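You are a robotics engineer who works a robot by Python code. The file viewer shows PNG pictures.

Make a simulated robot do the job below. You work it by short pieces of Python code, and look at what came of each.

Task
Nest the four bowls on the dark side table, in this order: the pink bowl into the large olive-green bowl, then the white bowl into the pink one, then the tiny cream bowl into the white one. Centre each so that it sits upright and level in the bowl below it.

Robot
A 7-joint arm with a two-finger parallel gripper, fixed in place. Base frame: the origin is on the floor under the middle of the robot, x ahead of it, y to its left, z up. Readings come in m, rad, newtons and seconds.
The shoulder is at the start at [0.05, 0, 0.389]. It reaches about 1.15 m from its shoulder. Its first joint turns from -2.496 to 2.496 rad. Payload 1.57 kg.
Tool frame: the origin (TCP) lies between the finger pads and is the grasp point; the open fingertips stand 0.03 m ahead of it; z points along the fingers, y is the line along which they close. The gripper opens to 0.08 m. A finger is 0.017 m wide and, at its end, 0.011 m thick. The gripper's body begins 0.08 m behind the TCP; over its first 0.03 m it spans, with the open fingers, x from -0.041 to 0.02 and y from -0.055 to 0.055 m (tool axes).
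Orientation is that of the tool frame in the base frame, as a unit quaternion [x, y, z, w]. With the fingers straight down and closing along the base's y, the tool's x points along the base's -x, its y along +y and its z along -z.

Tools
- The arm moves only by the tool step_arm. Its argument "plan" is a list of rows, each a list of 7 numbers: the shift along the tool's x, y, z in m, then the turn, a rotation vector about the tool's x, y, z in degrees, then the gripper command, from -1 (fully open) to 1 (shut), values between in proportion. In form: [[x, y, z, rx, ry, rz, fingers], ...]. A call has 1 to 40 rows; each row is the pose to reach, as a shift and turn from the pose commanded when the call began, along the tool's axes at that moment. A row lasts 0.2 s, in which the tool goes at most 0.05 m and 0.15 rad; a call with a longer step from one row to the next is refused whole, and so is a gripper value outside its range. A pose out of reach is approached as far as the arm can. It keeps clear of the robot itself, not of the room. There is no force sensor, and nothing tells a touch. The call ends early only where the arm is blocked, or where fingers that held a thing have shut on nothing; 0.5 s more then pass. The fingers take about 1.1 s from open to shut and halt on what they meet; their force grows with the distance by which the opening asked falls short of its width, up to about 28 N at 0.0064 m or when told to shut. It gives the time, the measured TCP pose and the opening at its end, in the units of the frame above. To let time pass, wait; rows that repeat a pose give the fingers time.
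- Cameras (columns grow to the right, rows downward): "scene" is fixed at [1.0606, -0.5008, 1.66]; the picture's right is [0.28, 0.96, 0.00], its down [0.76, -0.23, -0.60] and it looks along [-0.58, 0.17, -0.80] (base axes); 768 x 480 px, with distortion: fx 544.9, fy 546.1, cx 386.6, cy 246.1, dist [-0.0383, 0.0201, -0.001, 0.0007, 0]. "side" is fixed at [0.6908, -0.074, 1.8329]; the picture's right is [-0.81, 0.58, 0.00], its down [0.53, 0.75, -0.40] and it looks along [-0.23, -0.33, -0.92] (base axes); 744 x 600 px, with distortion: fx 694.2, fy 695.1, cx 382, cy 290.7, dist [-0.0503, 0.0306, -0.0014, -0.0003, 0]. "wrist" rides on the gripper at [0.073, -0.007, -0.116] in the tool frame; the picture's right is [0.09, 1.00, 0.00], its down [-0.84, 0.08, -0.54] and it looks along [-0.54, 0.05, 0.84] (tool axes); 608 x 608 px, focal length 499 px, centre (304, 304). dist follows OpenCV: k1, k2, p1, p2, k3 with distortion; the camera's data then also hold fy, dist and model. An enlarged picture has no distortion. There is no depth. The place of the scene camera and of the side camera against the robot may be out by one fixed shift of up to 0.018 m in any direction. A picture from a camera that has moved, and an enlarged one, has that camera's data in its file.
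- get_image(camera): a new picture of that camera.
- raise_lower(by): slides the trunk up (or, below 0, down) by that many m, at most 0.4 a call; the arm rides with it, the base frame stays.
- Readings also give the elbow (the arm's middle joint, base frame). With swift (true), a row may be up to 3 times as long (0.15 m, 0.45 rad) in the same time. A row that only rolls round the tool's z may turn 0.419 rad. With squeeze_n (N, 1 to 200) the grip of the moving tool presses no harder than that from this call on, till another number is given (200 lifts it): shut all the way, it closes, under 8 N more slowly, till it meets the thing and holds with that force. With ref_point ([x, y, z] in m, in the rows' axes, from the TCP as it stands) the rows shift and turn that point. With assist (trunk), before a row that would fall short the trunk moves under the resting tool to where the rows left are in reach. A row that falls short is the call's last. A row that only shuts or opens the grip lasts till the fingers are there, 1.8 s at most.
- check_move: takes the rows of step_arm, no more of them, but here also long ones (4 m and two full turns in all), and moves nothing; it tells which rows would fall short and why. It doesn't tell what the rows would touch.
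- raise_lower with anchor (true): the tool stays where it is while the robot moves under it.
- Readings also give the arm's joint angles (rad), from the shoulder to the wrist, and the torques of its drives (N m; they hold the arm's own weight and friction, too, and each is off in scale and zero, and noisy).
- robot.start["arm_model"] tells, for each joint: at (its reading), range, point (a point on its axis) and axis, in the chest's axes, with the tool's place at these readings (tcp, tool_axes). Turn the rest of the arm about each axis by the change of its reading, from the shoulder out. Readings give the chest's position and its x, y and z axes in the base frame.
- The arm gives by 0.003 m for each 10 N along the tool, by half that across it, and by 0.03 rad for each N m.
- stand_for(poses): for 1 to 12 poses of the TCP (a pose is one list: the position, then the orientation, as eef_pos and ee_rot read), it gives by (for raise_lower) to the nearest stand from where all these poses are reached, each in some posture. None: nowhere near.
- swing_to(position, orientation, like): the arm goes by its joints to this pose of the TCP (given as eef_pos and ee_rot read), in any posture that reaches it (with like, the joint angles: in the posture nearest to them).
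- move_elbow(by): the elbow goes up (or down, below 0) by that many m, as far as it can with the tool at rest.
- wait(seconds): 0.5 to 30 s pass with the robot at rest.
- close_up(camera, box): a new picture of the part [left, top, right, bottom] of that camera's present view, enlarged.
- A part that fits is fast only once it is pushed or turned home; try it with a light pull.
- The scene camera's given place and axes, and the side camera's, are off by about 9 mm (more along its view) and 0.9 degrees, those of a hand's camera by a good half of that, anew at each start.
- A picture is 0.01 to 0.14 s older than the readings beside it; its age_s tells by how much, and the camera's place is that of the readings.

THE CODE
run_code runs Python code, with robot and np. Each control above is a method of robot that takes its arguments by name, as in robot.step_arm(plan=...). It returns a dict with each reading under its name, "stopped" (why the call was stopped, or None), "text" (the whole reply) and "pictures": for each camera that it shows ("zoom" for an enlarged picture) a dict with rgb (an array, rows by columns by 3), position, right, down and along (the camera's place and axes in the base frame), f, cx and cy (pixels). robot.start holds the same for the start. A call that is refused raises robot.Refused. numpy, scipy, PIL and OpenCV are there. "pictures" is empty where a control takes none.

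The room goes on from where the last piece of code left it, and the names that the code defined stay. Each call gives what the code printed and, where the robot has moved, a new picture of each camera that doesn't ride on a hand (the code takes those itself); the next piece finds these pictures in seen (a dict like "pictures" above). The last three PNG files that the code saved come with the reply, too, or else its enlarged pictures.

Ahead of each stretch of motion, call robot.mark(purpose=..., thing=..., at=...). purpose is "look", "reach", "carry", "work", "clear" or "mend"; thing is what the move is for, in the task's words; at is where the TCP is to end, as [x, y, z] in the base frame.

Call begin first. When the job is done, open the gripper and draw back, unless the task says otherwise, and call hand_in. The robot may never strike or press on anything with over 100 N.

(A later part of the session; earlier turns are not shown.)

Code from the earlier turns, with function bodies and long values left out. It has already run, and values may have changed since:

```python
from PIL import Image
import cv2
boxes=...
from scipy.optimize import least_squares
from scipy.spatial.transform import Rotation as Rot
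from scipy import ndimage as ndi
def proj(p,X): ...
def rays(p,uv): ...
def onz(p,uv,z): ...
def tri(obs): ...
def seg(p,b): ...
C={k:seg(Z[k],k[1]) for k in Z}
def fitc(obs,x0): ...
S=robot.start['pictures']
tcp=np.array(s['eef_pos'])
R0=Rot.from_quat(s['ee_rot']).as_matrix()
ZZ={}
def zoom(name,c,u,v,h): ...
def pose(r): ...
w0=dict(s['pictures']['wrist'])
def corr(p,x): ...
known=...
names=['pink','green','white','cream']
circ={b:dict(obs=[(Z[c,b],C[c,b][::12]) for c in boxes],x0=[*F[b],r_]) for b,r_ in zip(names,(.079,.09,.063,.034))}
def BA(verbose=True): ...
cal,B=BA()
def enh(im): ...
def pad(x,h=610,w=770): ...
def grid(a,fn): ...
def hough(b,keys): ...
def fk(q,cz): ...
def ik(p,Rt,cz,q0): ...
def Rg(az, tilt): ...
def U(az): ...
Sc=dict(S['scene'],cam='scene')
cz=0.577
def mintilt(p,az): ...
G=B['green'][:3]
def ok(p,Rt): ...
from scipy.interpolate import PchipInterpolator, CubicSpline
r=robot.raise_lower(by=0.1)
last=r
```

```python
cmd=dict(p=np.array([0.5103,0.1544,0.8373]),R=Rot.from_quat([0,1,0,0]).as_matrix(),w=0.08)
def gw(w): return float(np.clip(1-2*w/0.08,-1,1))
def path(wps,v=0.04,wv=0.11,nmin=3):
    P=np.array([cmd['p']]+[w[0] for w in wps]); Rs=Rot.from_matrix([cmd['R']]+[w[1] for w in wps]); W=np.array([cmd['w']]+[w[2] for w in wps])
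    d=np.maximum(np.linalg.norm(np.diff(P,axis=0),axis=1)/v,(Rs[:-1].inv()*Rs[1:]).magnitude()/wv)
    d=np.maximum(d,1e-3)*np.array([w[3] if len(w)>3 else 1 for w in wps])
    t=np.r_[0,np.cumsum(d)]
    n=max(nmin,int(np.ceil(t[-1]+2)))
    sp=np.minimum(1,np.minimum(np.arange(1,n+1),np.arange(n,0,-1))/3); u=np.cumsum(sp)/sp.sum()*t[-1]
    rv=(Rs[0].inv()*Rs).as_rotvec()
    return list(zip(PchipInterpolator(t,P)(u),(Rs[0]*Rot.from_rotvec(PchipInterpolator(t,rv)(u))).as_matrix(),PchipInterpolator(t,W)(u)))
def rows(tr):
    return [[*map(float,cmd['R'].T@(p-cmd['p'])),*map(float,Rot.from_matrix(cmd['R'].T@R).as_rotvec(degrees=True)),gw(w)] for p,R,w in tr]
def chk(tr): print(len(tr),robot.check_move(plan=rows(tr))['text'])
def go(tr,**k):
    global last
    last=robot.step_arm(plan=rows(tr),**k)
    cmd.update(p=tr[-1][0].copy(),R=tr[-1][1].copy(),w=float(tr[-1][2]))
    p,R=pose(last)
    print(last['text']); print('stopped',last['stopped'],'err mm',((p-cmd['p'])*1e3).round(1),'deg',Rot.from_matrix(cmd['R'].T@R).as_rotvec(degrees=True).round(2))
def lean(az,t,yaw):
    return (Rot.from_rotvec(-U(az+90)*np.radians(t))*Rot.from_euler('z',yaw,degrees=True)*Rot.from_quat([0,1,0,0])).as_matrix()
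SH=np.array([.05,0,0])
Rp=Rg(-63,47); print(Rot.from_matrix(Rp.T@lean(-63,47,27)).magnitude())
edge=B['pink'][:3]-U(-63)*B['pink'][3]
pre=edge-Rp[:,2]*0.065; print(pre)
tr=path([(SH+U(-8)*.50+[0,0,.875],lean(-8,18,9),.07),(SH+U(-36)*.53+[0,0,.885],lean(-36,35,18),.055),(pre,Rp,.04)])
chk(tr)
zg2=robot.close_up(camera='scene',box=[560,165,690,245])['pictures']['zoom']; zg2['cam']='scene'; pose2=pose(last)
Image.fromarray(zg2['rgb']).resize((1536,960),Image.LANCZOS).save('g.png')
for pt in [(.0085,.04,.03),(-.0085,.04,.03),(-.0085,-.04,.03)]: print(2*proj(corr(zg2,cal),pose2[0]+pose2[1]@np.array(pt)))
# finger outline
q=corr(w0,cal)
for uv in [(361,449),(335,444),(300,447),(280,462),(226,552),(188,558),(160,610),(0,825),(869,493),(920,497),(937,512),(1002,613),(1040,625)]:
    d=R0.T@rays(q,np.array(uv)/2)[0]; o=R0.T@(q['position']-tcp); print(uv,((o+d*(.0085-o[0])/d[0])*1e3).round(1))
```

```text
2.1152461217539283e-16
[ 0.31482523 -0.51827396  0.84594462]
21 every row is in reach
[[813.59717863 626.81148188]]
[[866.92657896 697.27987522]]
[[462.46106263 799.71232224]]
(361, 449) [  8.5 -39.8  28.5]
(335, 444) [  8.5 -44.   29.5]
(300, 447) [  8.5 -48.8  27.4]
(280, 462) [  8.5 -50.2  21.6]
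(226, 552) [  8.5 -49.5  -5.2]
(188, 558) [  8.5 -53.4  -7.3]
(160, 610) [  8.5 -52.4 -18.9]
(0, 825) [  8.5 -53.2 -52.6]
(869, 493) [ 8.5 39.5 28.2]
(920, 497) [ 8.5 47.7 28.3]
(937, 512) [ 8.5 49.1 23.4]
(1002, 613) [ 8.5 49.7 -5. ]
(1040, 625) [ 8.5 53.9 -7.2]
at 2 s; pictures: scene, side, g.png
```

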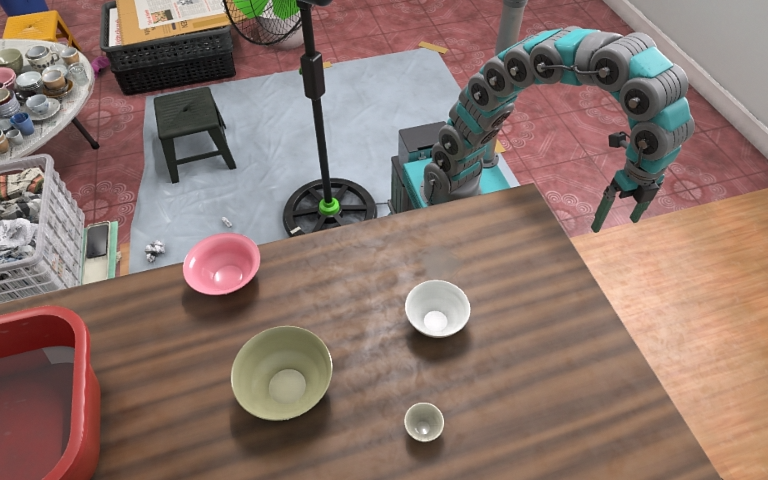

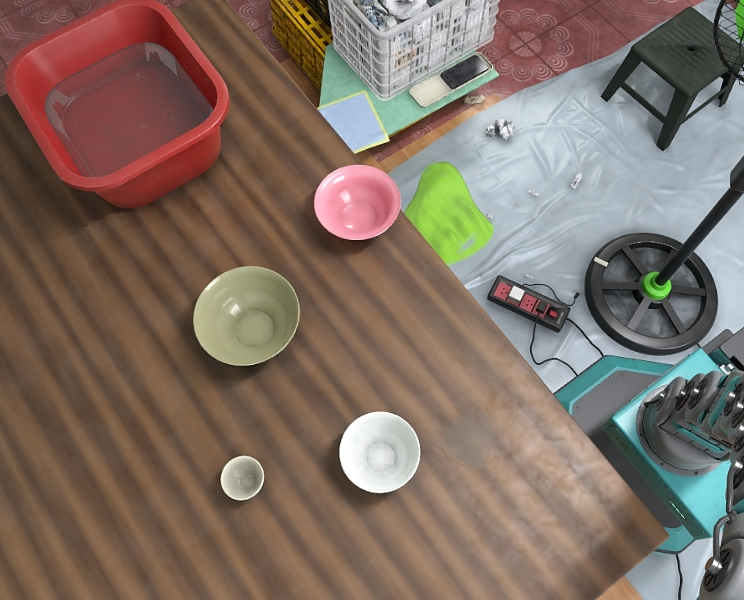

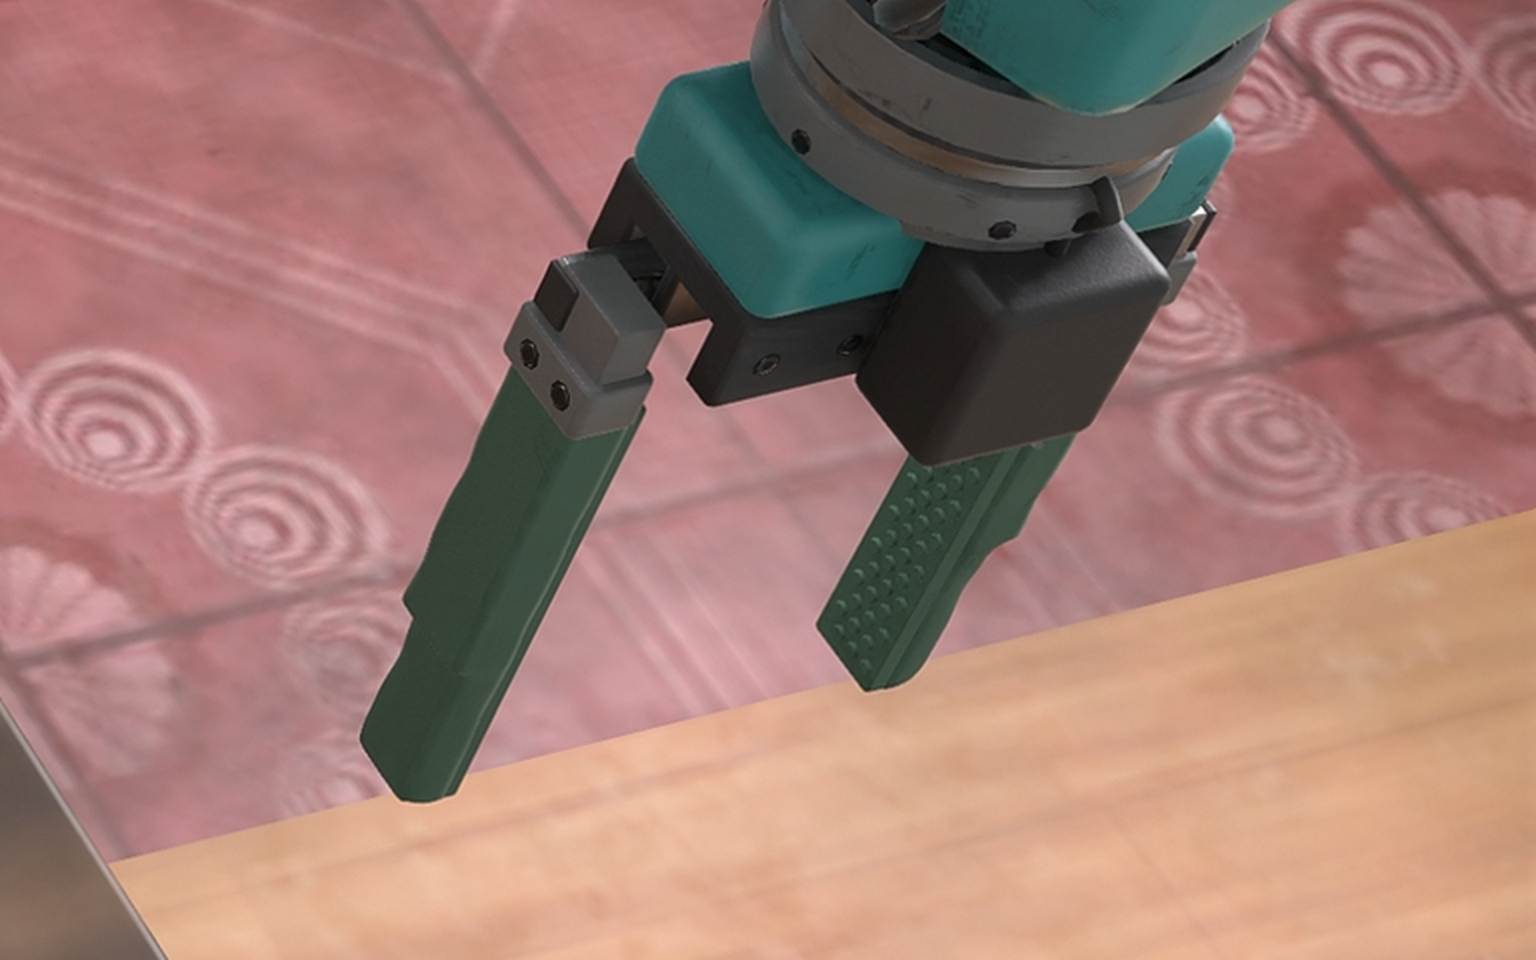

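```python
for uv,pt in [((817,627),(.0085,.04,.03)),((866,692),(-.0085,.04,.03)),((456,793),(-.0085,-.04,.03))]:
    known.append((zg2,np.array(uv)/2,pose2[0]+pose2[1]@np.array(pt),4))
robot.mark(purpose='reach',thing='pink bowl',at=pre.tolist())
go(tr)
def wrist():
    r=robot.get_image(camera='wrist'); w=dict(r['pictures']['wrist']); w['cam']='wrist'; w['t'],w['R']=pose(last); return w
w1=wrist(); Image.fromarray(w1['rgb']).resize((1216,1216),Image.LANCZOS).save('w.png')
Sd=dict(S['side'],cam='side')
def zat(name,X,h=40):
    for c,p in (('scene',Sc),('side',Sd)):
        u,v=proj(corr(p,cal),X)[0]; zoom(name+c,c,u,v,h if c=='scene' else h*1.25)
def tips(w):
    p,R=pose(last); return np.array([p+R@np.array([a*.0085,b*w/2,.03]) for b in (1,-1) for a in (1,-1)])
zat('A',cmd['p']+cmd['R'][:,2]*.03)
for c in ('scene','side'):
    print(c,(2*proj(corr(ZZ['A'+c],cal),tips(last['width']))).round(0))
    im=ZZ['A'+c]['rgb']; Image.fromarray(cv2.resize(im,None,fx=2,fy=2,interpolation=cv2.INTER_CUBIC)).save(c+'.png')
```

```text
time_s: 7.0
eef_pos: [0.3143, -0.518, 0.8466]
ee_rot: [-0.216, 0.891, -0.387, 0.094]
width: 0.0409
joint angles: [0.628, -0.03, 0.368, 0.398, -1.166, 0.311, -0.962]
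joint torques: [0.36, -7.07, -4.64, -3.13, -0.76, -0.52, -0.07]
elbow: [0.0413, -0.2057, 1.0286]
joints allow a turn about the tool's z of: [5.061, -2.094]
trunk travel left (down, up): [-0.209, 0.001]
chest position: [0.0004, -0.0004, 0.5767]
chest axes: [[1.0, 0.0, 0.0003], [0.0, 1.0, 0.0006], [-0.0003, -0.0006, 1.0]]
stopped None err mm [-0.5  0.3  0.7] deg [-0.04 -0.2  -0.17]
scene [[827. 462.]
 [887. 518.]
 [656. 437.]
 [717. 494.]]
side [[865. 653.]
 [811. 748.]
 [690. 465.]
 [634. 561.]]
at 7 s; pictures: scene, side, w.png, scene.png, side.png
```

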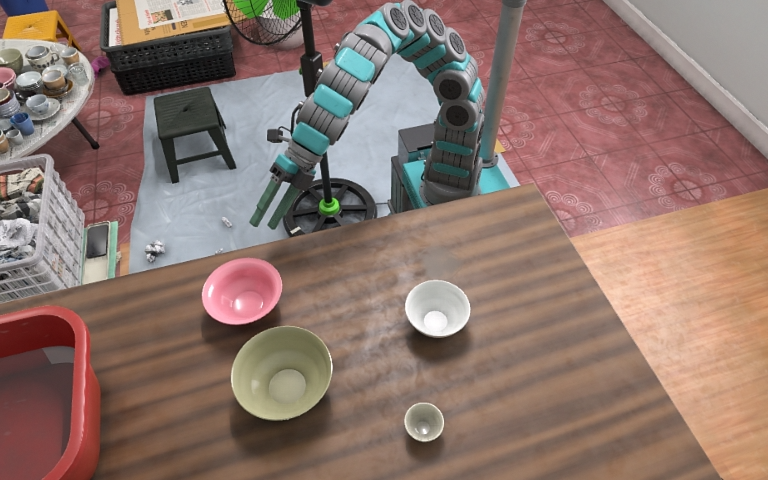

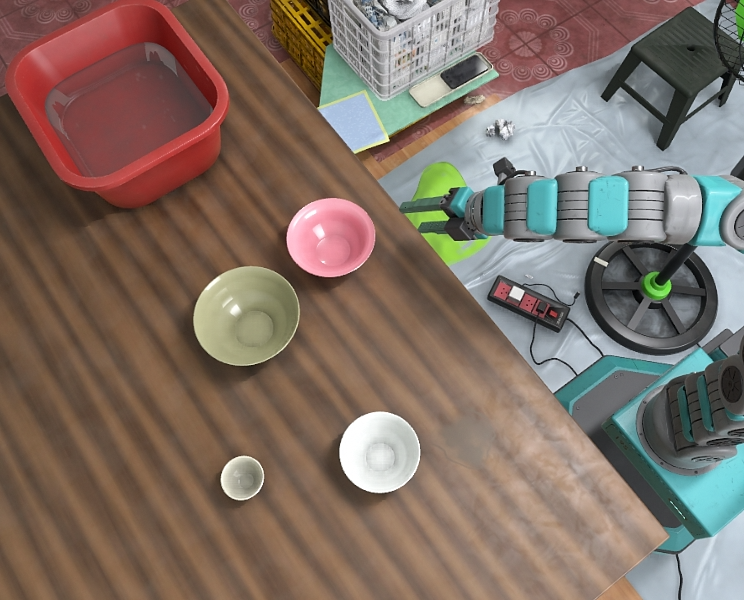

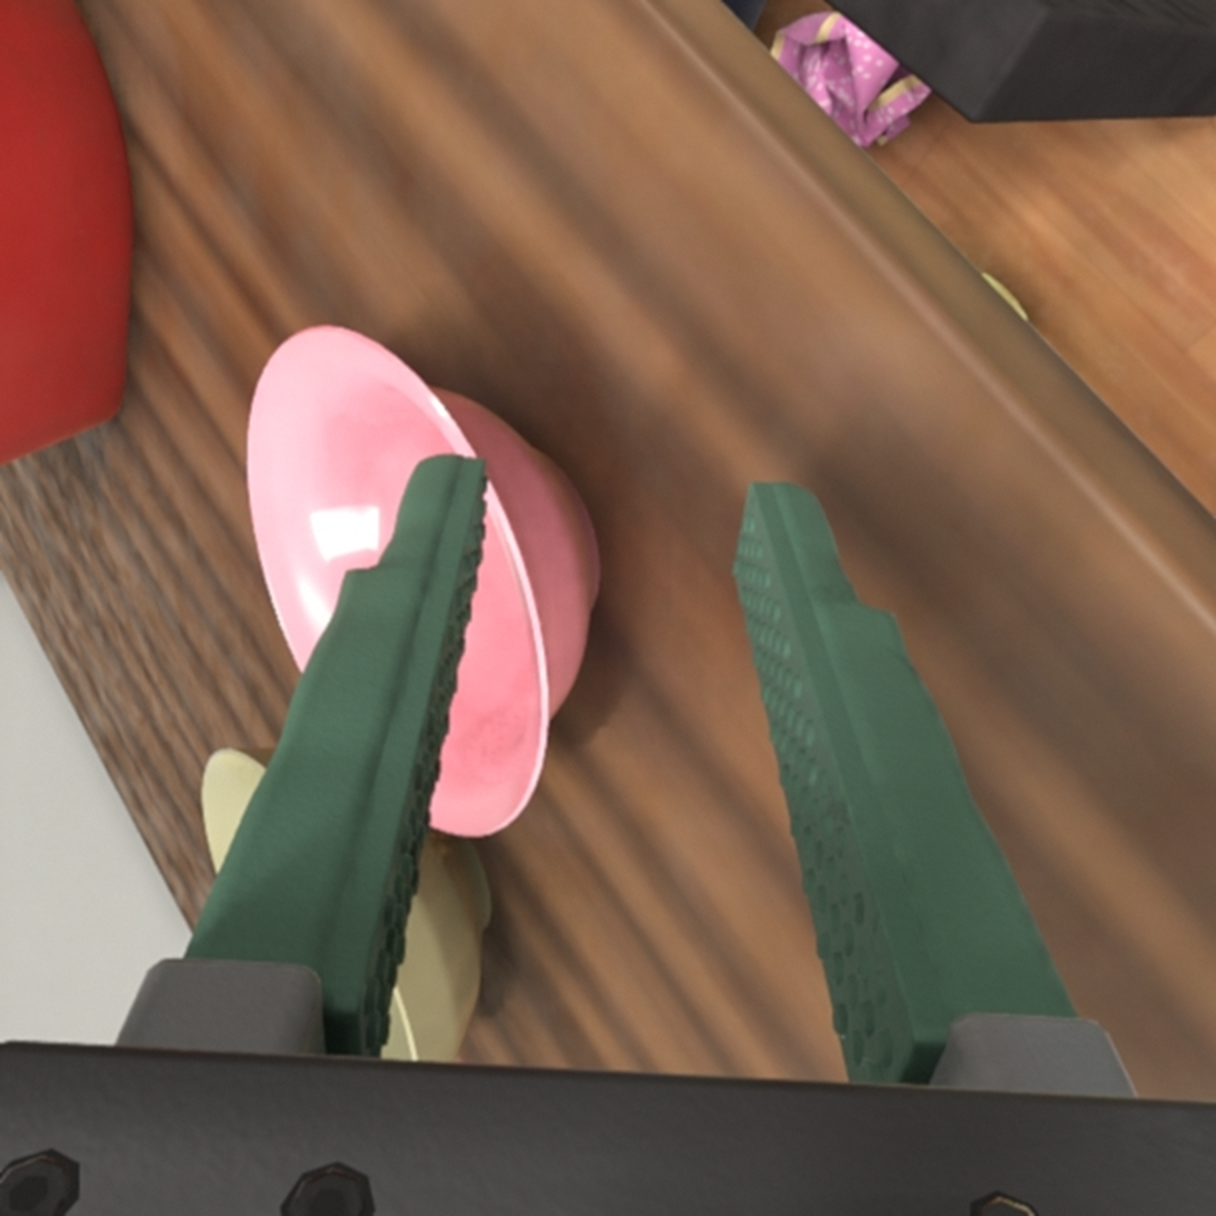

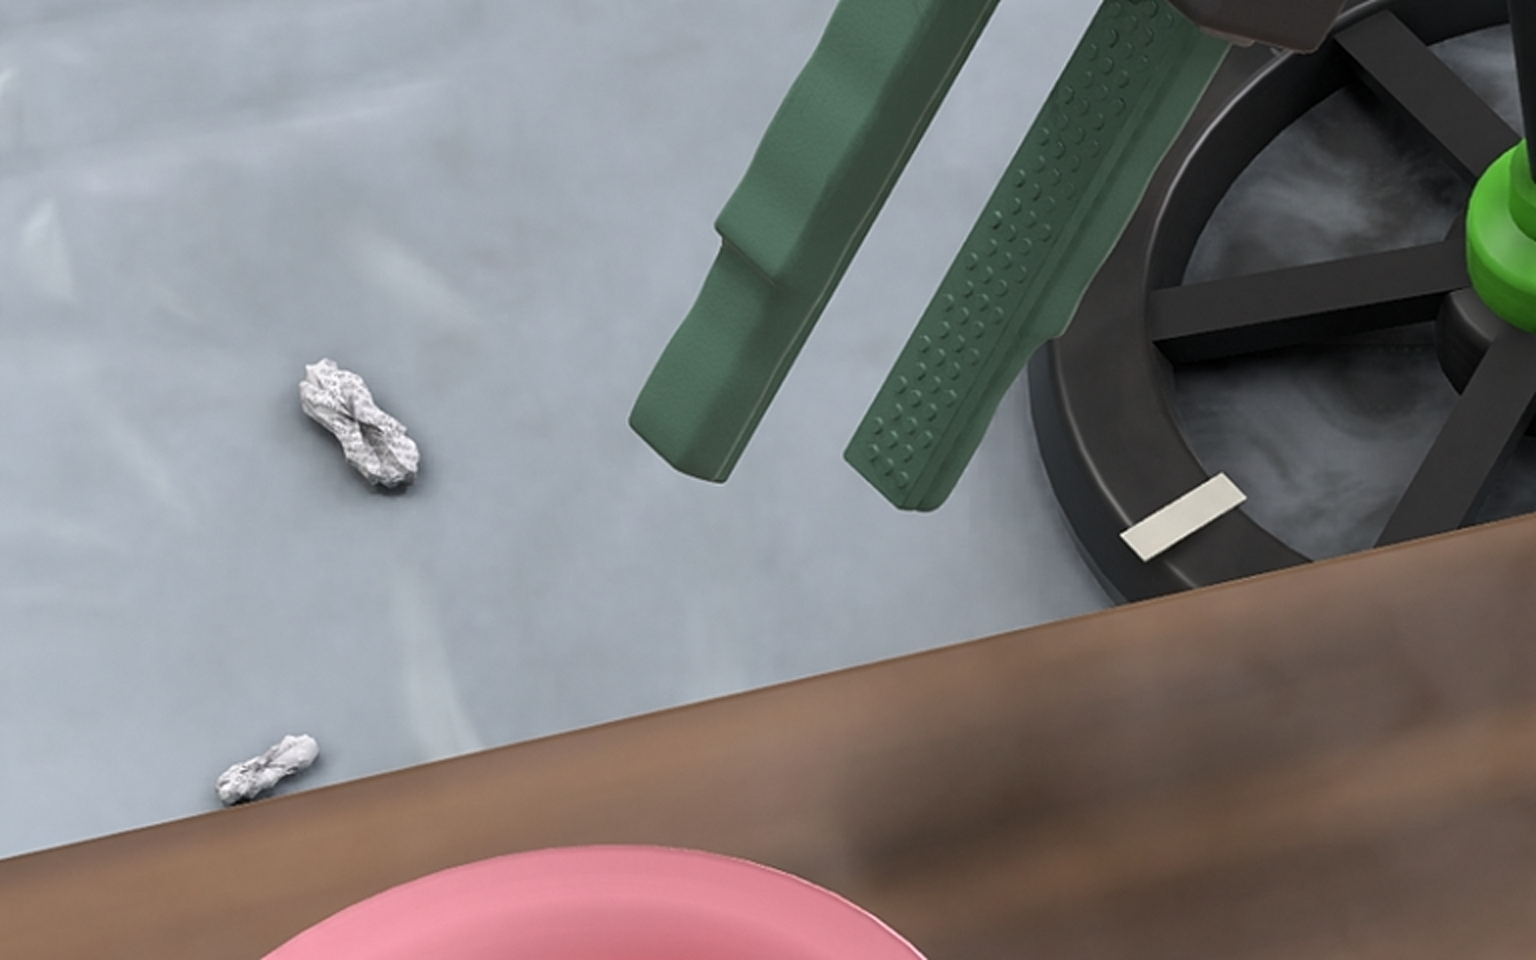

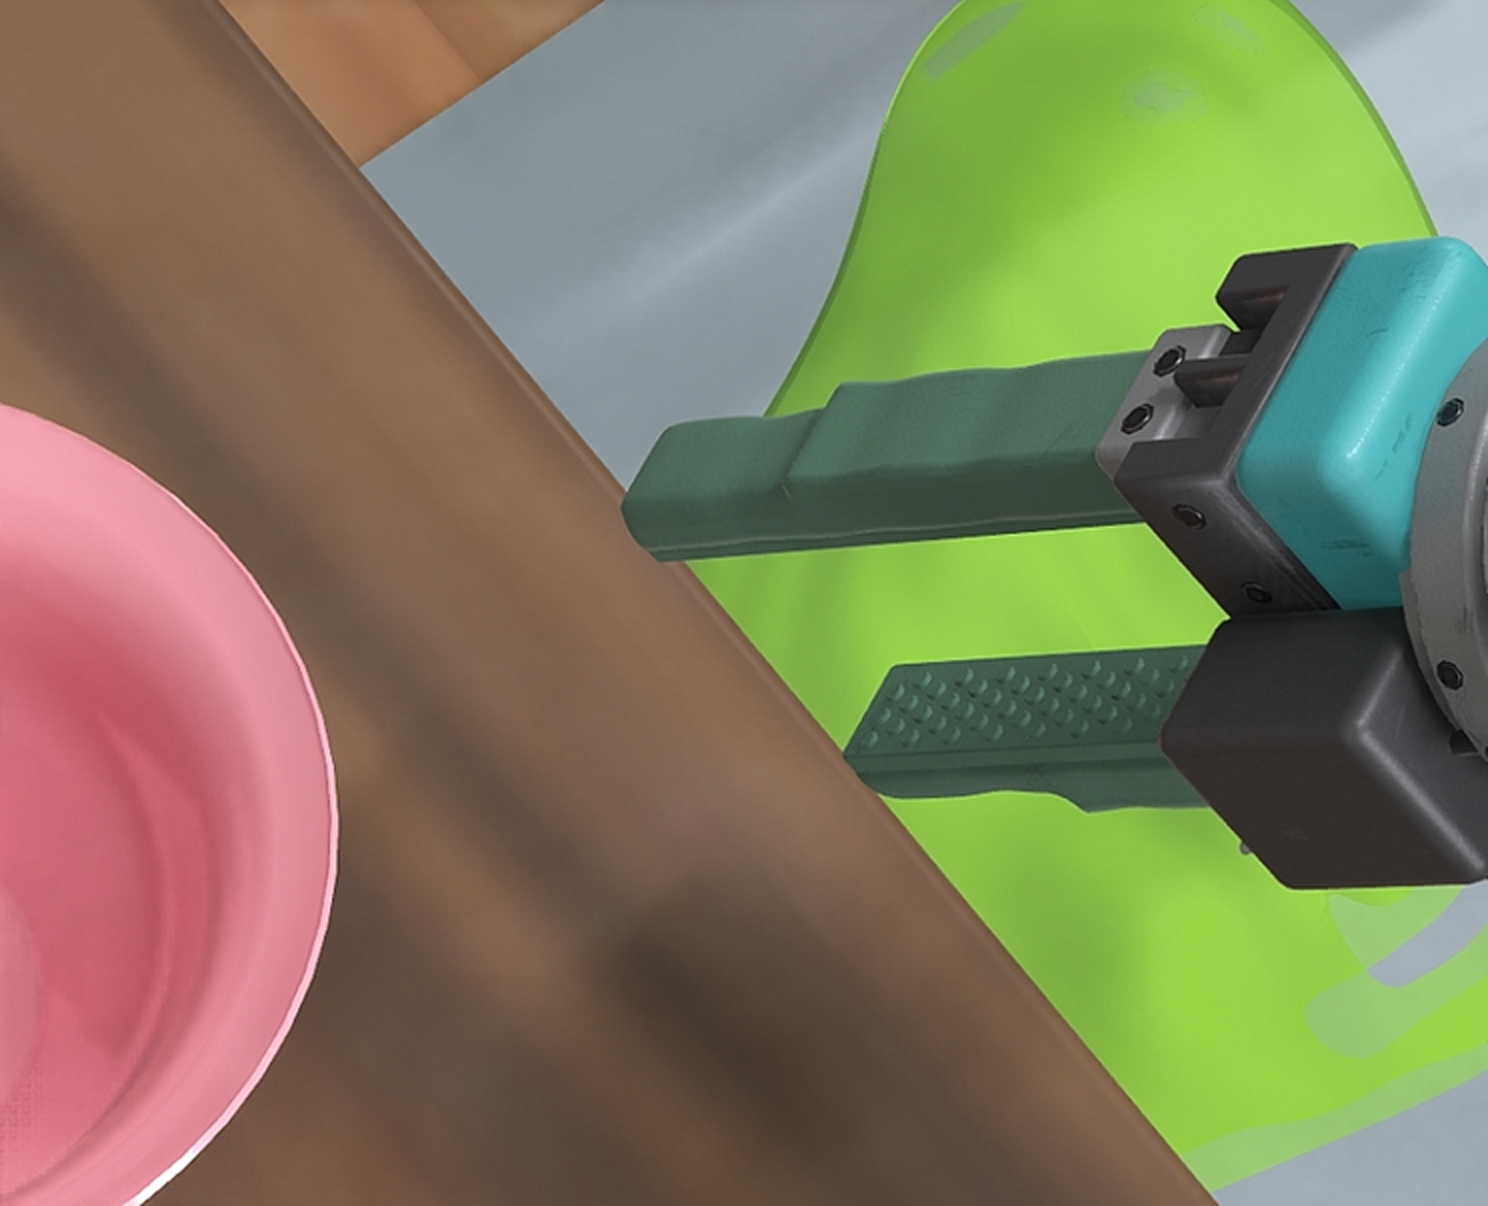

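```python
T=tips(last['width'])
for k,uv,i in [('Ascene',(844,457),0),('Ascene',(901,508),1),('Ascene',(725,482),3),('Aside',(891,667),0),('Aside',(843,757),1),('Aside',(662,562),3)]:
    known.append((ZZ[k],np.array(uv)/2,T[i],3))
for uv,i in [((753,483),0),((734,570),1),((485,460),2)]: known.append((w1,np.array(uv)/2,T[i],2.5))
zoom('P1','scene',242,291,45); zoom('P2','side',331,237,55)
def hull(c):
    h=cv2.convexHull(c.astype(np.float32)); return c[[abs(cv2.pointPolygonTest(h,tuple(map(float,q)),True))<1.2 for q in c]]
c1=hull(seg(ZZ['P1'],'pink'));c2=hull(seg(ZZ['P2'],'pink'))
wp=np.array([(325,325),(290,336),(262,372),(249,425),(249,495),(260,563),(280,630),(298,670),(365,337),(402,361),(436,394),(466,436),(505,510),(530,580),(544,650),(549,715),(542,770),(520,815),(478,837),(440,831)])/2
circ['pink2']=dict(obs=[(ZZ['P1'],c1[::10]),(ZZ['P2'],c2[::10]),(w1,wp)],x0=[.44,-.6,.8,.074])
cal,B=BA()
for b in names[1:]:
    for c in boxes:
        u,v,h=boxes[c][b]; z_=robot.close_up(camera=c,box=[u-h,v-h,u+h,v+h])['pictures']['zoom']
        print(b,c,(seg(z_,b).mean(0)-C[c,b].mean(0)).round(1))
def ring(c,r,n=200,R=np.eye(3)):
    th=np.linspace(0,2*np.pi,n); return np.array(c)+np.c_[r*np.cos(th),r*np.sin(th),0*th]@R.T
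def draw(p,Xs,sc=2,col=(0,0,255)):
    im=cv2.resize(p['rgb'],None,fx=sc,fy=sc,interpolation=cv2.INTER_CUBIC)
    for X in Xs:
        for u,v in proj(corr(p,cal),X)*sc:
            if abs(u)<5000 and abs(v)<5000: cv2.circle(im,(int(round(u)),int(round(v))),1,col,-1)
    return im
wz=robot.close_up(camera='wrist',box=[70,145,360,435])['pictures']['zoom']; wz.update(cam='wrist',R=w1['R'],t=w1['t'])
P=B['pink2']
Image.fromarray(draw(wz,[ring(P[:3],P[3]),ring(B['green'][:3],B['green'][3])]+[ring(P[:3]+[0,0,(z-60)/1e3],r_/1e3,100) for r_,z in [(30,0),(50,22),(58,44)]])).save('w.png')
print(robot.get_image(camera='side')['text'])
```

```text
cost 69.29113736914262
[ 0.13  1.04 -0.05  0.78  1.28  0.19 -0.95 -1.46  0.63 -0.99 -1.56 -0.07 -0.27 -0.38  0.16 -2.16  1.8  -1.4  -0.05 -1.22  0.43]
[[-0.3509 -1.0069  0.02  ]
 [-0.4558 -0.7124  0.0115]
 [-0.4053 -0.99    0.0257]
 [-0.316  -0.4576  0.0353]
 [-0.7439 -0.9123  0.0019]
 [-0.746  -0.885   0.0021]
 [-0.7578 -0.6676  0.002 ]
 [-0.7595 -0.6386  0.0022]
 [-0.901  -0.7823  0.2431]
 [-0.1091 -0.0357  0.4553]
 [-0.2445 -0.1034  0.1692]
 [ 0.3013  0.089   0.7413]]
pink [ 0.3724 -0.6299  0.8009  0.0746] [0.0006 0.0005 0.0008 0.0002]
green [ 0.6367 -0.5554  0.8121  0.085 ] [0.0007 0.0007 0.001  0.0002]
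white [ 0.5862 -0.2581  0.7971  0.0602] [0.0005 0.0009 0.0013 0.0002]
cream [ 0.7755 -0.3479  0.7765  0.0327] [0.0006 0.0011 0.0014 0.0001]
pink2 [ 0.447  -0.5998  0.8005  0.0748] [0.0005 0.0004 0.0005 0.0002]
scene [-1.6 -2.3]; scene [-1.3  0.2]; scene [ 2.8 -0.1]; wrist [ 2.8 -5.2]; wrist [2.4 0.6]; wrist [ 3.8 -5.2]; wrist [ 2.1 -1.6]; scene [-1.9 -0.5]; scene [0.  2.1]; scene [3.1 2. ]; scene [-1.2 -4. ]; scene [ 0.1 -1.8]; scene [ 3.9 -1.1]; side [-1.9 -3.5]; side [-4.9 -1.1]; side [-2.4  2.9]; wrist [-4.1  2.6]; wrist [-3.4  5.3]; wrist [-0.4  2.9]; green scene [-0.4  0.3]
green side [-15.1 -14.3]
white scene [-2.8 -2.1]
white side [ 1.7 -1.7]
cream scene [ 0.  -0.1]
cream side [-0. -0.]
taken
at 7 s; pictures: w.png
```

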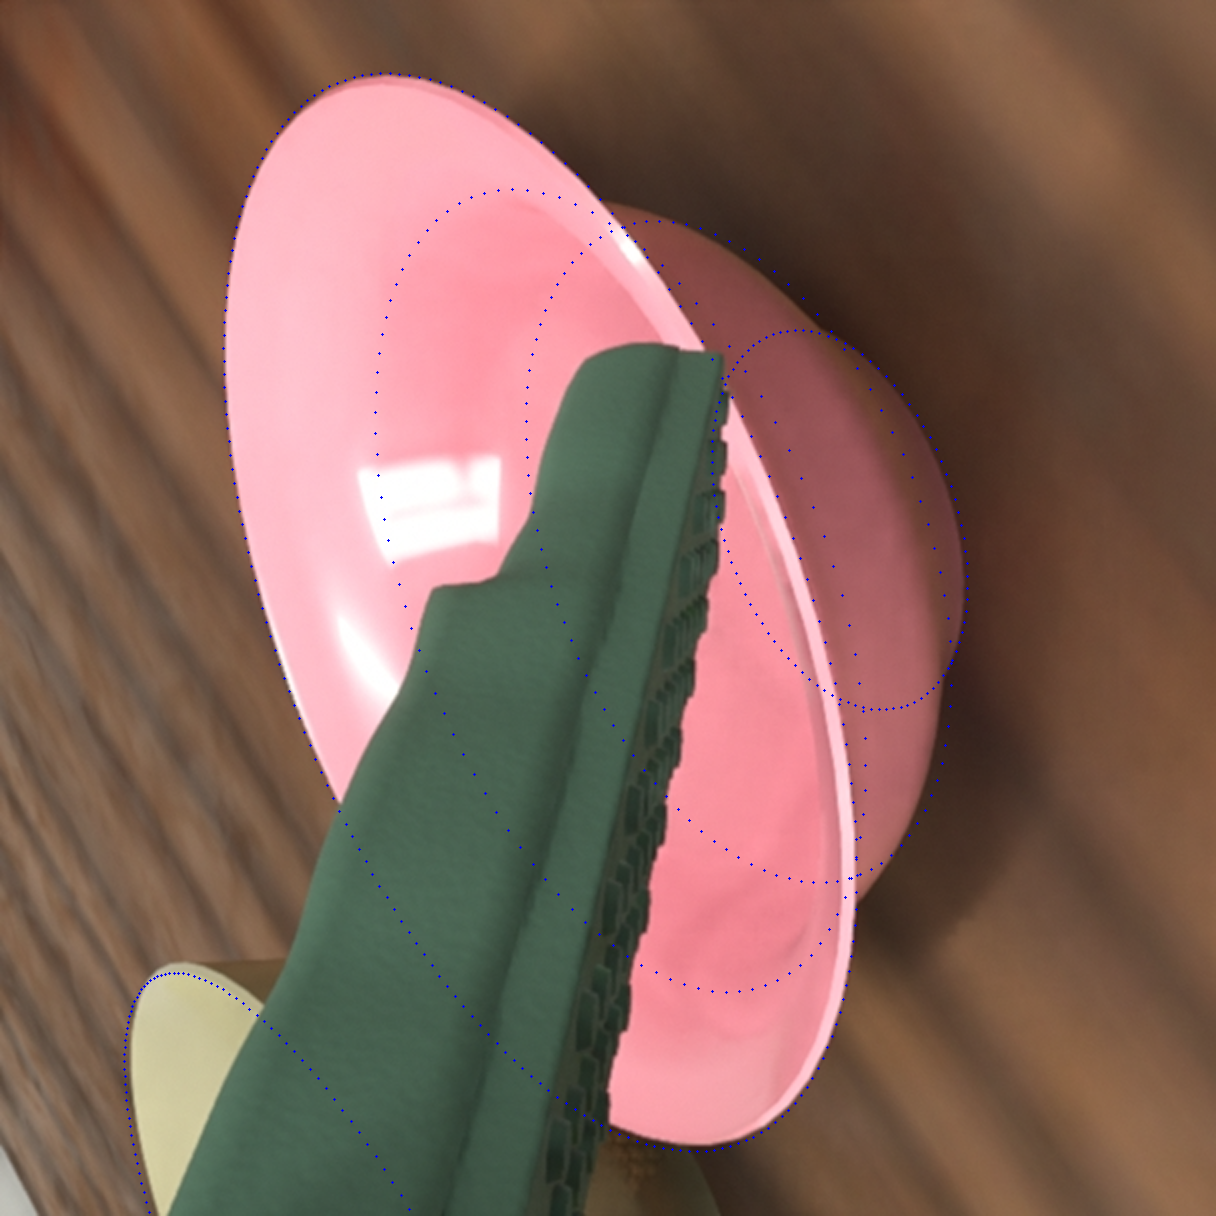

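```python
def camR(w): return np.c_[w['right'],w['down'],w['along']]
for w in (w0,w1):
    print((w['R'].T@(w['position']-w['t'])).round(4),(w['R'].T@camR(w)).T.round(4).tolist())
print((cmd['R'].T@(w1['position']-cmd['p'])).round(4),(cmd['R'].T@camR(w1)).T.round(4).tolist())
def measure(b,X,h=50):
    zat('M',X,h); obs=[(corr(ZZ['M'+c],cal),hull(seg(ZZ['M'+c],b))[::3]) for c in ('scene','side')]
    return fitc(obs,[*X[:3],B[b][3]])
for b in names[1:]: print(b,measure(b,B[b][:3]),B[b])
print(measure('pink',P[:3]))
P=B['pink2']; azp=np.degrees(np.arctan2(P[1],P[0]-.05)); print(azp)
# outer profile by carving from the silhouette
sil=np.array([(612,203),(650,213),(700,238),(750,268),(790,300),(820,328),(850,340),(900,385),(940,460),(961,540),(964,600),(956,645),(944,680),(939,740),(922,805),(895,858),(860,900)])/2
q=corr(wz,cal); D=rays(q,sil)
for z in range(0,52,4):
    Xs=onz(q,sil,P[2]-.06+z/1e3); rr=np.linalg.norm(Xs[:,:2]-P[:2],axis=1)*1e3; print(z,rr[:9].min().round(1),rr[9:].min().round(1))
```

```text
[ 0.0714 -0.0074 -0.115 ] [[0.0906, 0.9959, 0.0002], [-0.8372, 0.0763, -0.5415], [-0.5394, 0.0489, 0.8407]]
[ 0.0743 -0.0058 -0.1135] [[0.0912, 0.9958, 0.002], [-0.835, 0.0775, -0.5448], [-0.5427, 0.048, 0.8385]]
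[ 0.0751 -0.0062 -0.1141] [[0.094, 0.9955, 0.0016], [-0.8328, 0.0795, -0.5479], [-0.5455, 0.0501, 0.8366]]
green (array([ 0.63667011, -0.55544377,  0.81193969,  0.08505715]), np.float64(0.00012106301302457212)) [ 0.63668818 -0.55539187  0.81208517  0.08500192]
white (array([ 0.58619885, -0.25809853,  0.7971636 ,  0.06019701]), np.float64(0.00010917574434393673)) [ 0.58621275 -0.25808951  0.79705721  0.0602026 ]
cream (array([ 0.77555253, -0.34798974,  0.77668821,  0.03268299]), np.float64(0.0001000199457476536)) [ 0.77550604 -0.3479209   0.77652234  0.03267304]
(array([ 0.44745072, -0.59967322,  0.80125244,  0.07463402]), np.float64(0.00018615040389871607))
-56.49752818491594
0 29.9 29.4
4 32.9 32.7
8 35.7 35.5
12 39.0 38.8
16 42.7 42.5
20 46.3 46.5
24 49.5 50.5
28 52.0 52.8
32 54.4 54.2
36 55.9 55.6
40 58.0 57.8
44 60.7 60.4
48 63.9 63.6
at 7 s; pictures: 189_zoom.png, 190_zoom.png, 191_zoom.png
```

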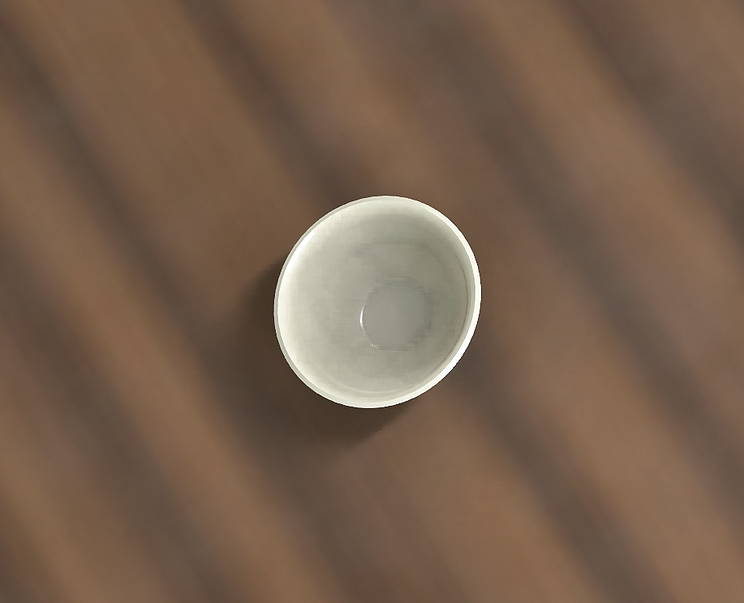

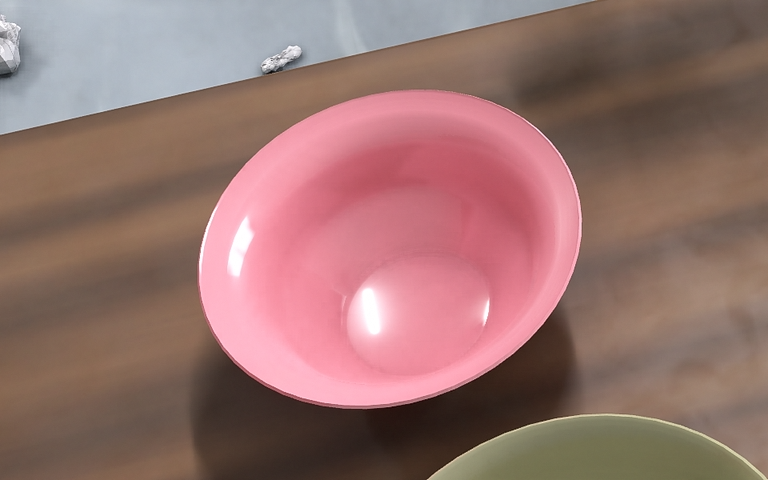

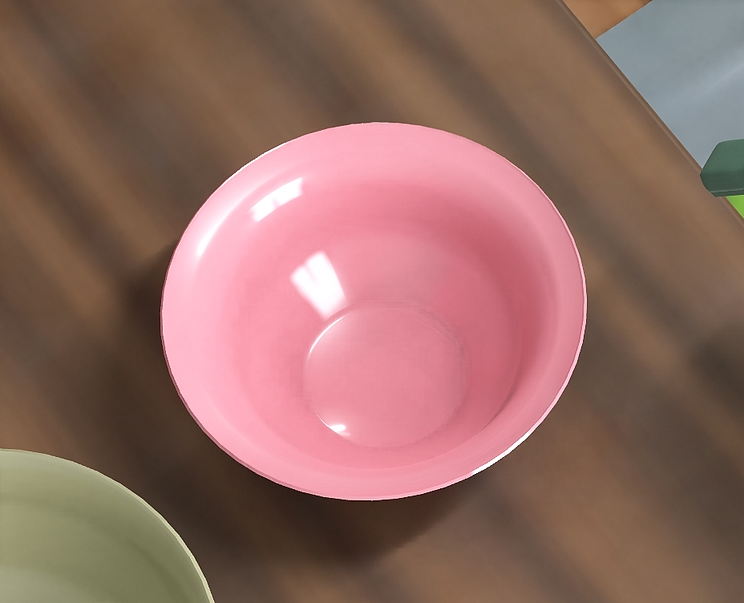

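```python
azp=-56.5; Rp=Rg(azp,45)
Pc=np.array([.4472,-.5997,.8008])
edge=Pc-U(azp)*.0747-[0,0,.0012]
gp=edge-Rp[:,2]*.006-Rp[:,1]*.0032
tr=path([(gp-Rp[:,2]*.04,Rp,.028),(gp,Rp,.024,1.6)],v=.03)
chk(tr)
robot.mark(purpose='reach',thing='pink bowl',at=gp.tolist())
go(tr)
def look(X=None,h=50):
    global w
    w=wrist(); zat('M',cmd['p']+cmd['R'][:,2]*.04 if X is None else X,h)
    a=[ZZ['Mscene']['rgb'],ZZ['Mside']['rgb'],w['rgb'],robot.close_up(camera='wrist',box=[200,180,420,400])['pictures']['zoom']['rgb']]
    grid(a,'look.png')
look()
```

```text
7 every row is in reach
time_s: 8.9
eef_pos: [0.4049, -0.536, 0.8066]
ee_rot: [-0.266, 0.885, -0.365, 0.109]
width: 0.0252
joint angles: [0.496, 0.035, 0.374, 0.354, -1.101, 0.29, -1.052]
joint torques: [0.42, -9.61, -5.3, -3.21, -0.66, -0.56, -0.03]
elbow: [0.1134, -0.245, 1.012]
joints allow a turn about the tool's z of: [4.887, -1.92]
trunk travel left (down, up): [-0.209, 0.001]
chest position: [0.0007, -0.0005, 0.5767]
chest axes: [[1.0, 0.0, -0.0002], [0.0, 1.0, 0.0009], [0.0002, -0.0009, 1.0]]
stopped None err mm [ 0.  -0.2  0.5] deg [-0.2  0.1  0. ]
at 9 s; pictures: scene, side, look.png
```

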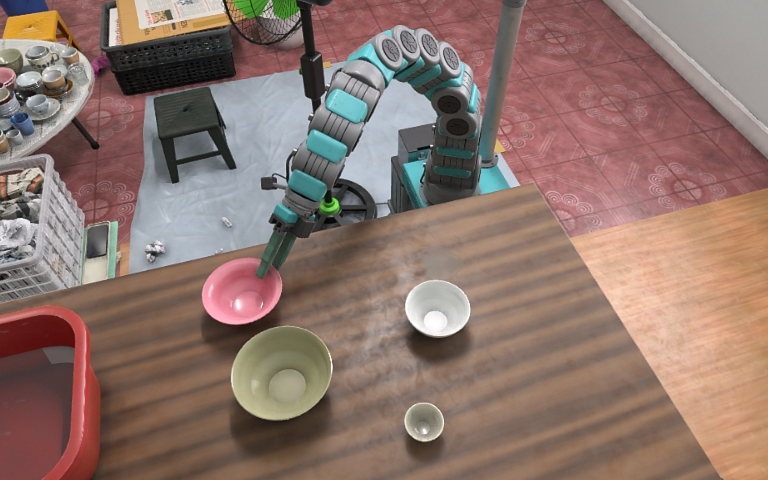

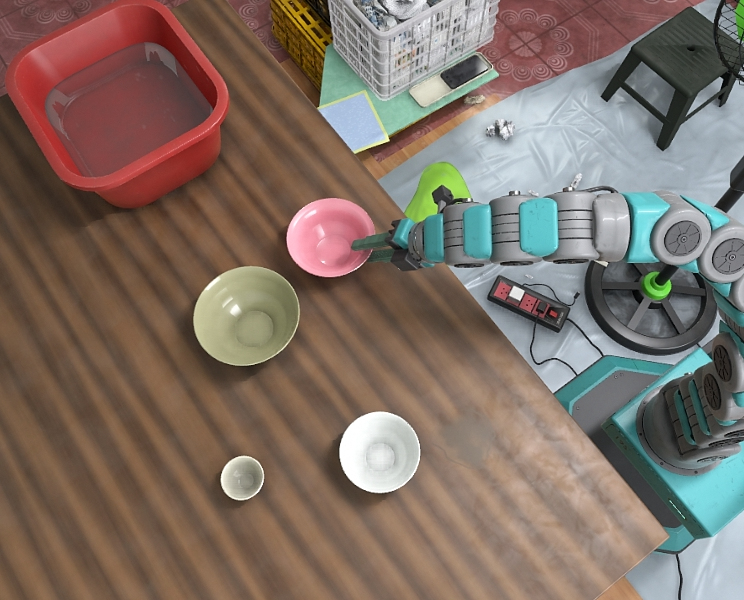

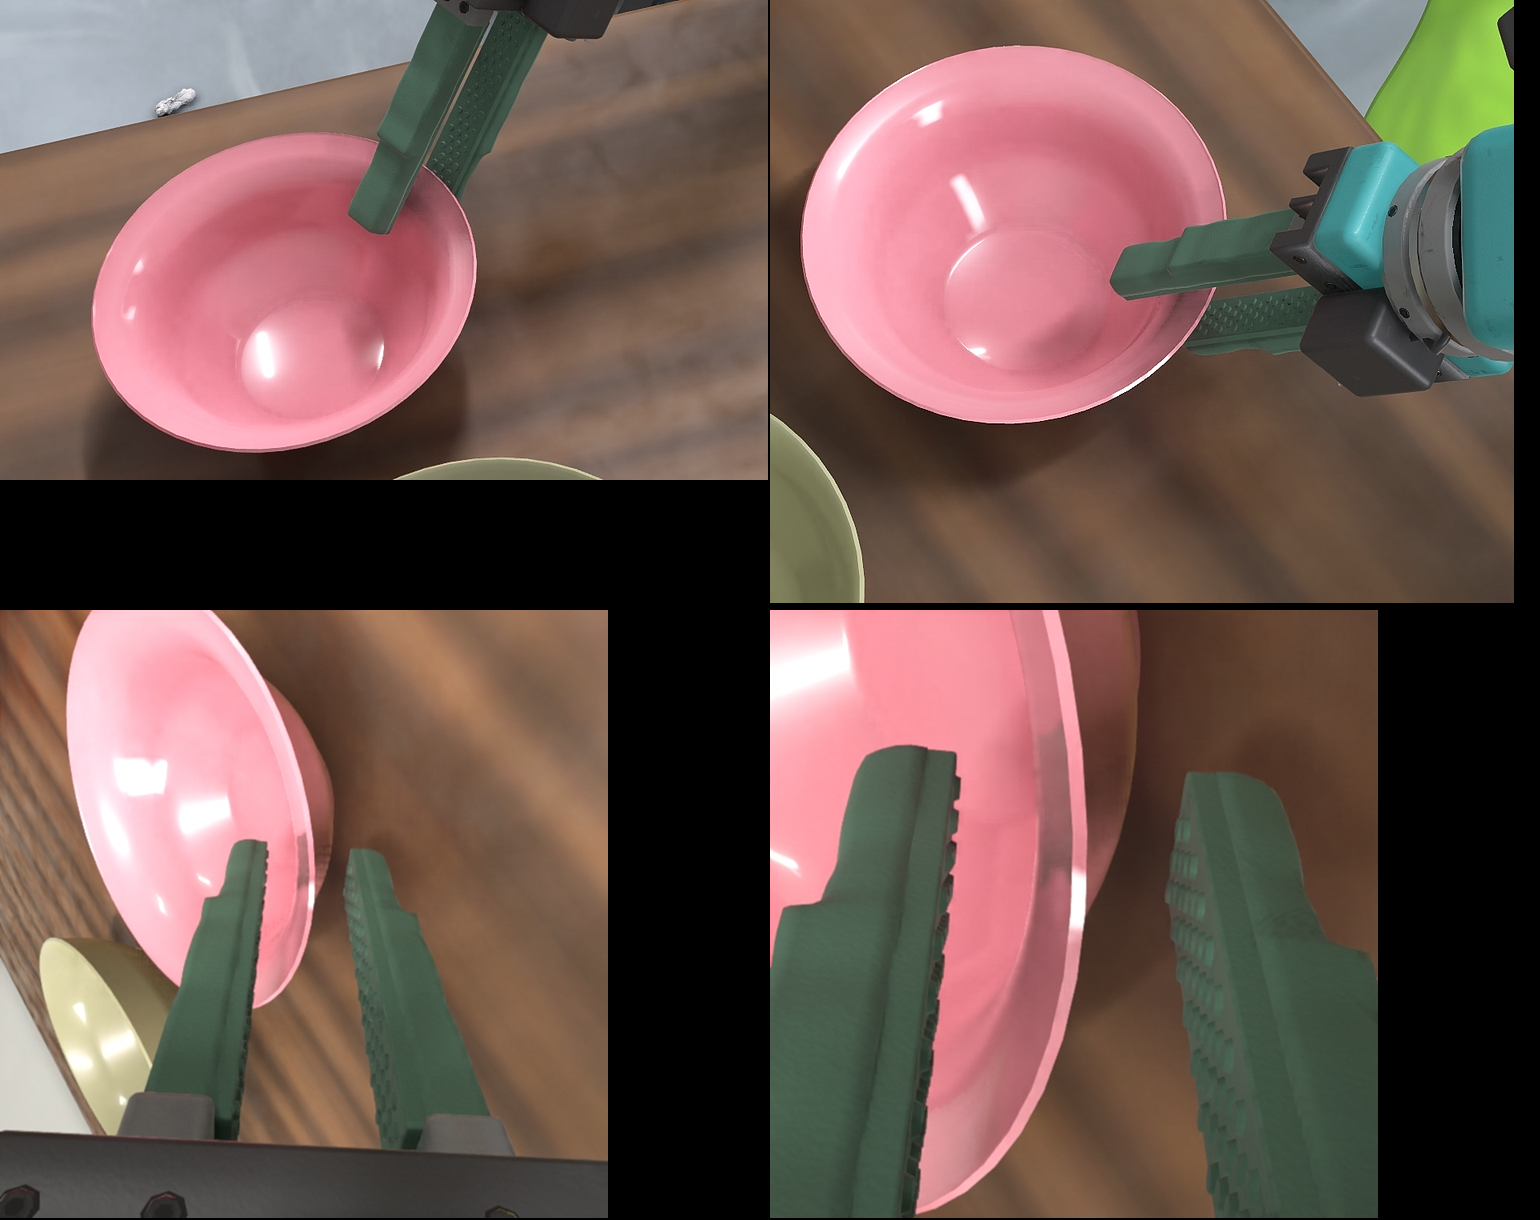

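```python
w_pre=w
go([(cmd['p'],cmd['R'],0.0)])
look(Pc)
def edgepts(p,X,half=7,thr=10):
    # strongest colour edge across a predicted curve
    uv=proj(p,X); t=np.gradient(uv,axis=0); n=np.c_[t[:,1],-t[:,0]]; n/=np.linalg.norm(n,axis=1,keepdims=True)
    im=cv2.GaussianBlur(p['rgb'].astype(np.float32),(0,0),.8); H,W=im.shape[:2]
    s_=np.arange(-half,half+.01,.25); out=[]
    for a,b in zip(uv,n):
        if not(half<a[0]<W-half and half<a[1]<H-half): continue
        Q=a+s_[:,None]*b
        v=np.stack([ndi.map_coordinates(im[...,k],[Q[:,1],Q[:,0]],order=1) for k in range(3)],1)
        g=np.linalg.norm(ndi.gaussian_filter1d(v,2,axis=0,order=1),axis=1)*4; i=g.argmax()
        if g[i]>thr and 1<i<len(g)-2: out.append(Q[i])
    return np.array(out)
def fit3(obs,c0,r,n0=(0,0),fs=.0005):
    def res(x):
        n=np.array([x[3],x[4],1.]); n/=np.linalg.norm(n); o=[]
        for p,uv in obs:
            d=rays(p,uv); X=p['position']+d*(((x[:3]-p['position'])@n)/(d@n))[:,None]
            o.append(np.linalg.norm(X-x[:3],axis=1)-r)
        return np.concatenate(o)
    x=least_squares(res,np.r_[c0,n0],loss='cauchy',f_scale=.003,x_scale=[.01]*3+[.1]*2).x
    f=least_squares(res,x,loss='cauchy',f_scale=fs,x_scale=[.01]*3+[.1]*2,gtol=1e-14)
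    n=np.array([*f.x[3:],1.]); n/=np.linalg.norm(n)
    print('centre',f.x[:3].round(4),'tilt %.1f towards %.0f'%(np.degrees(np.arccos(n[2])),np.degrees(np.arctan2(n[1],n[0]))),'res mm %.2f'%(1e3*np.median(abs(f.fun))))
    return f.x[:3],n
def pose_of(b,X,r):
    return fit3([(corr(ZZ['M'+c],cal),hull(seg(ZZ['M'+c],b))[::3]) for c in ('scene','side')],X,r)
c_,n_=pose_of('pink',Pc,.0747)
```

```text
time_s: 9.6
eef_pos: [0.4055, -0.5365, 0.8063]
ee_rot: [-0.266, 0.886, -0.364, 0.107]
width: 0.0048
joint angles: [0.494, 0.035, 0.374, 0.353, -1.1, 0.291, -1.056]
joint torques: [-0.66, -9.89, -5.47, -3.68, -0.55, -1.78, -0.08]
elbow: [0.1145, -0.2435, 1.0092]
joints allow a turn about the tool's z of: [4.887, -1.92]
trunk travel left (down, up): [-0.209, 0.001]
chest position: [0.0007, -0.0005, 0.5767]
chest axes: [[1.0, 0.0, -0.0002], [0.0, 1.0, 0.001], [0.0002, -0.001, 1.0]]
stopped None err mm [ 0.6 -0.7  0.2] deg [-0.4   0.29 -0.04]
centre [ 0.4425 -0.6     0.8032] tilt 4.3 towards 147 res mm 0.12
at 10 s; pictures: scene, side, look.png
```

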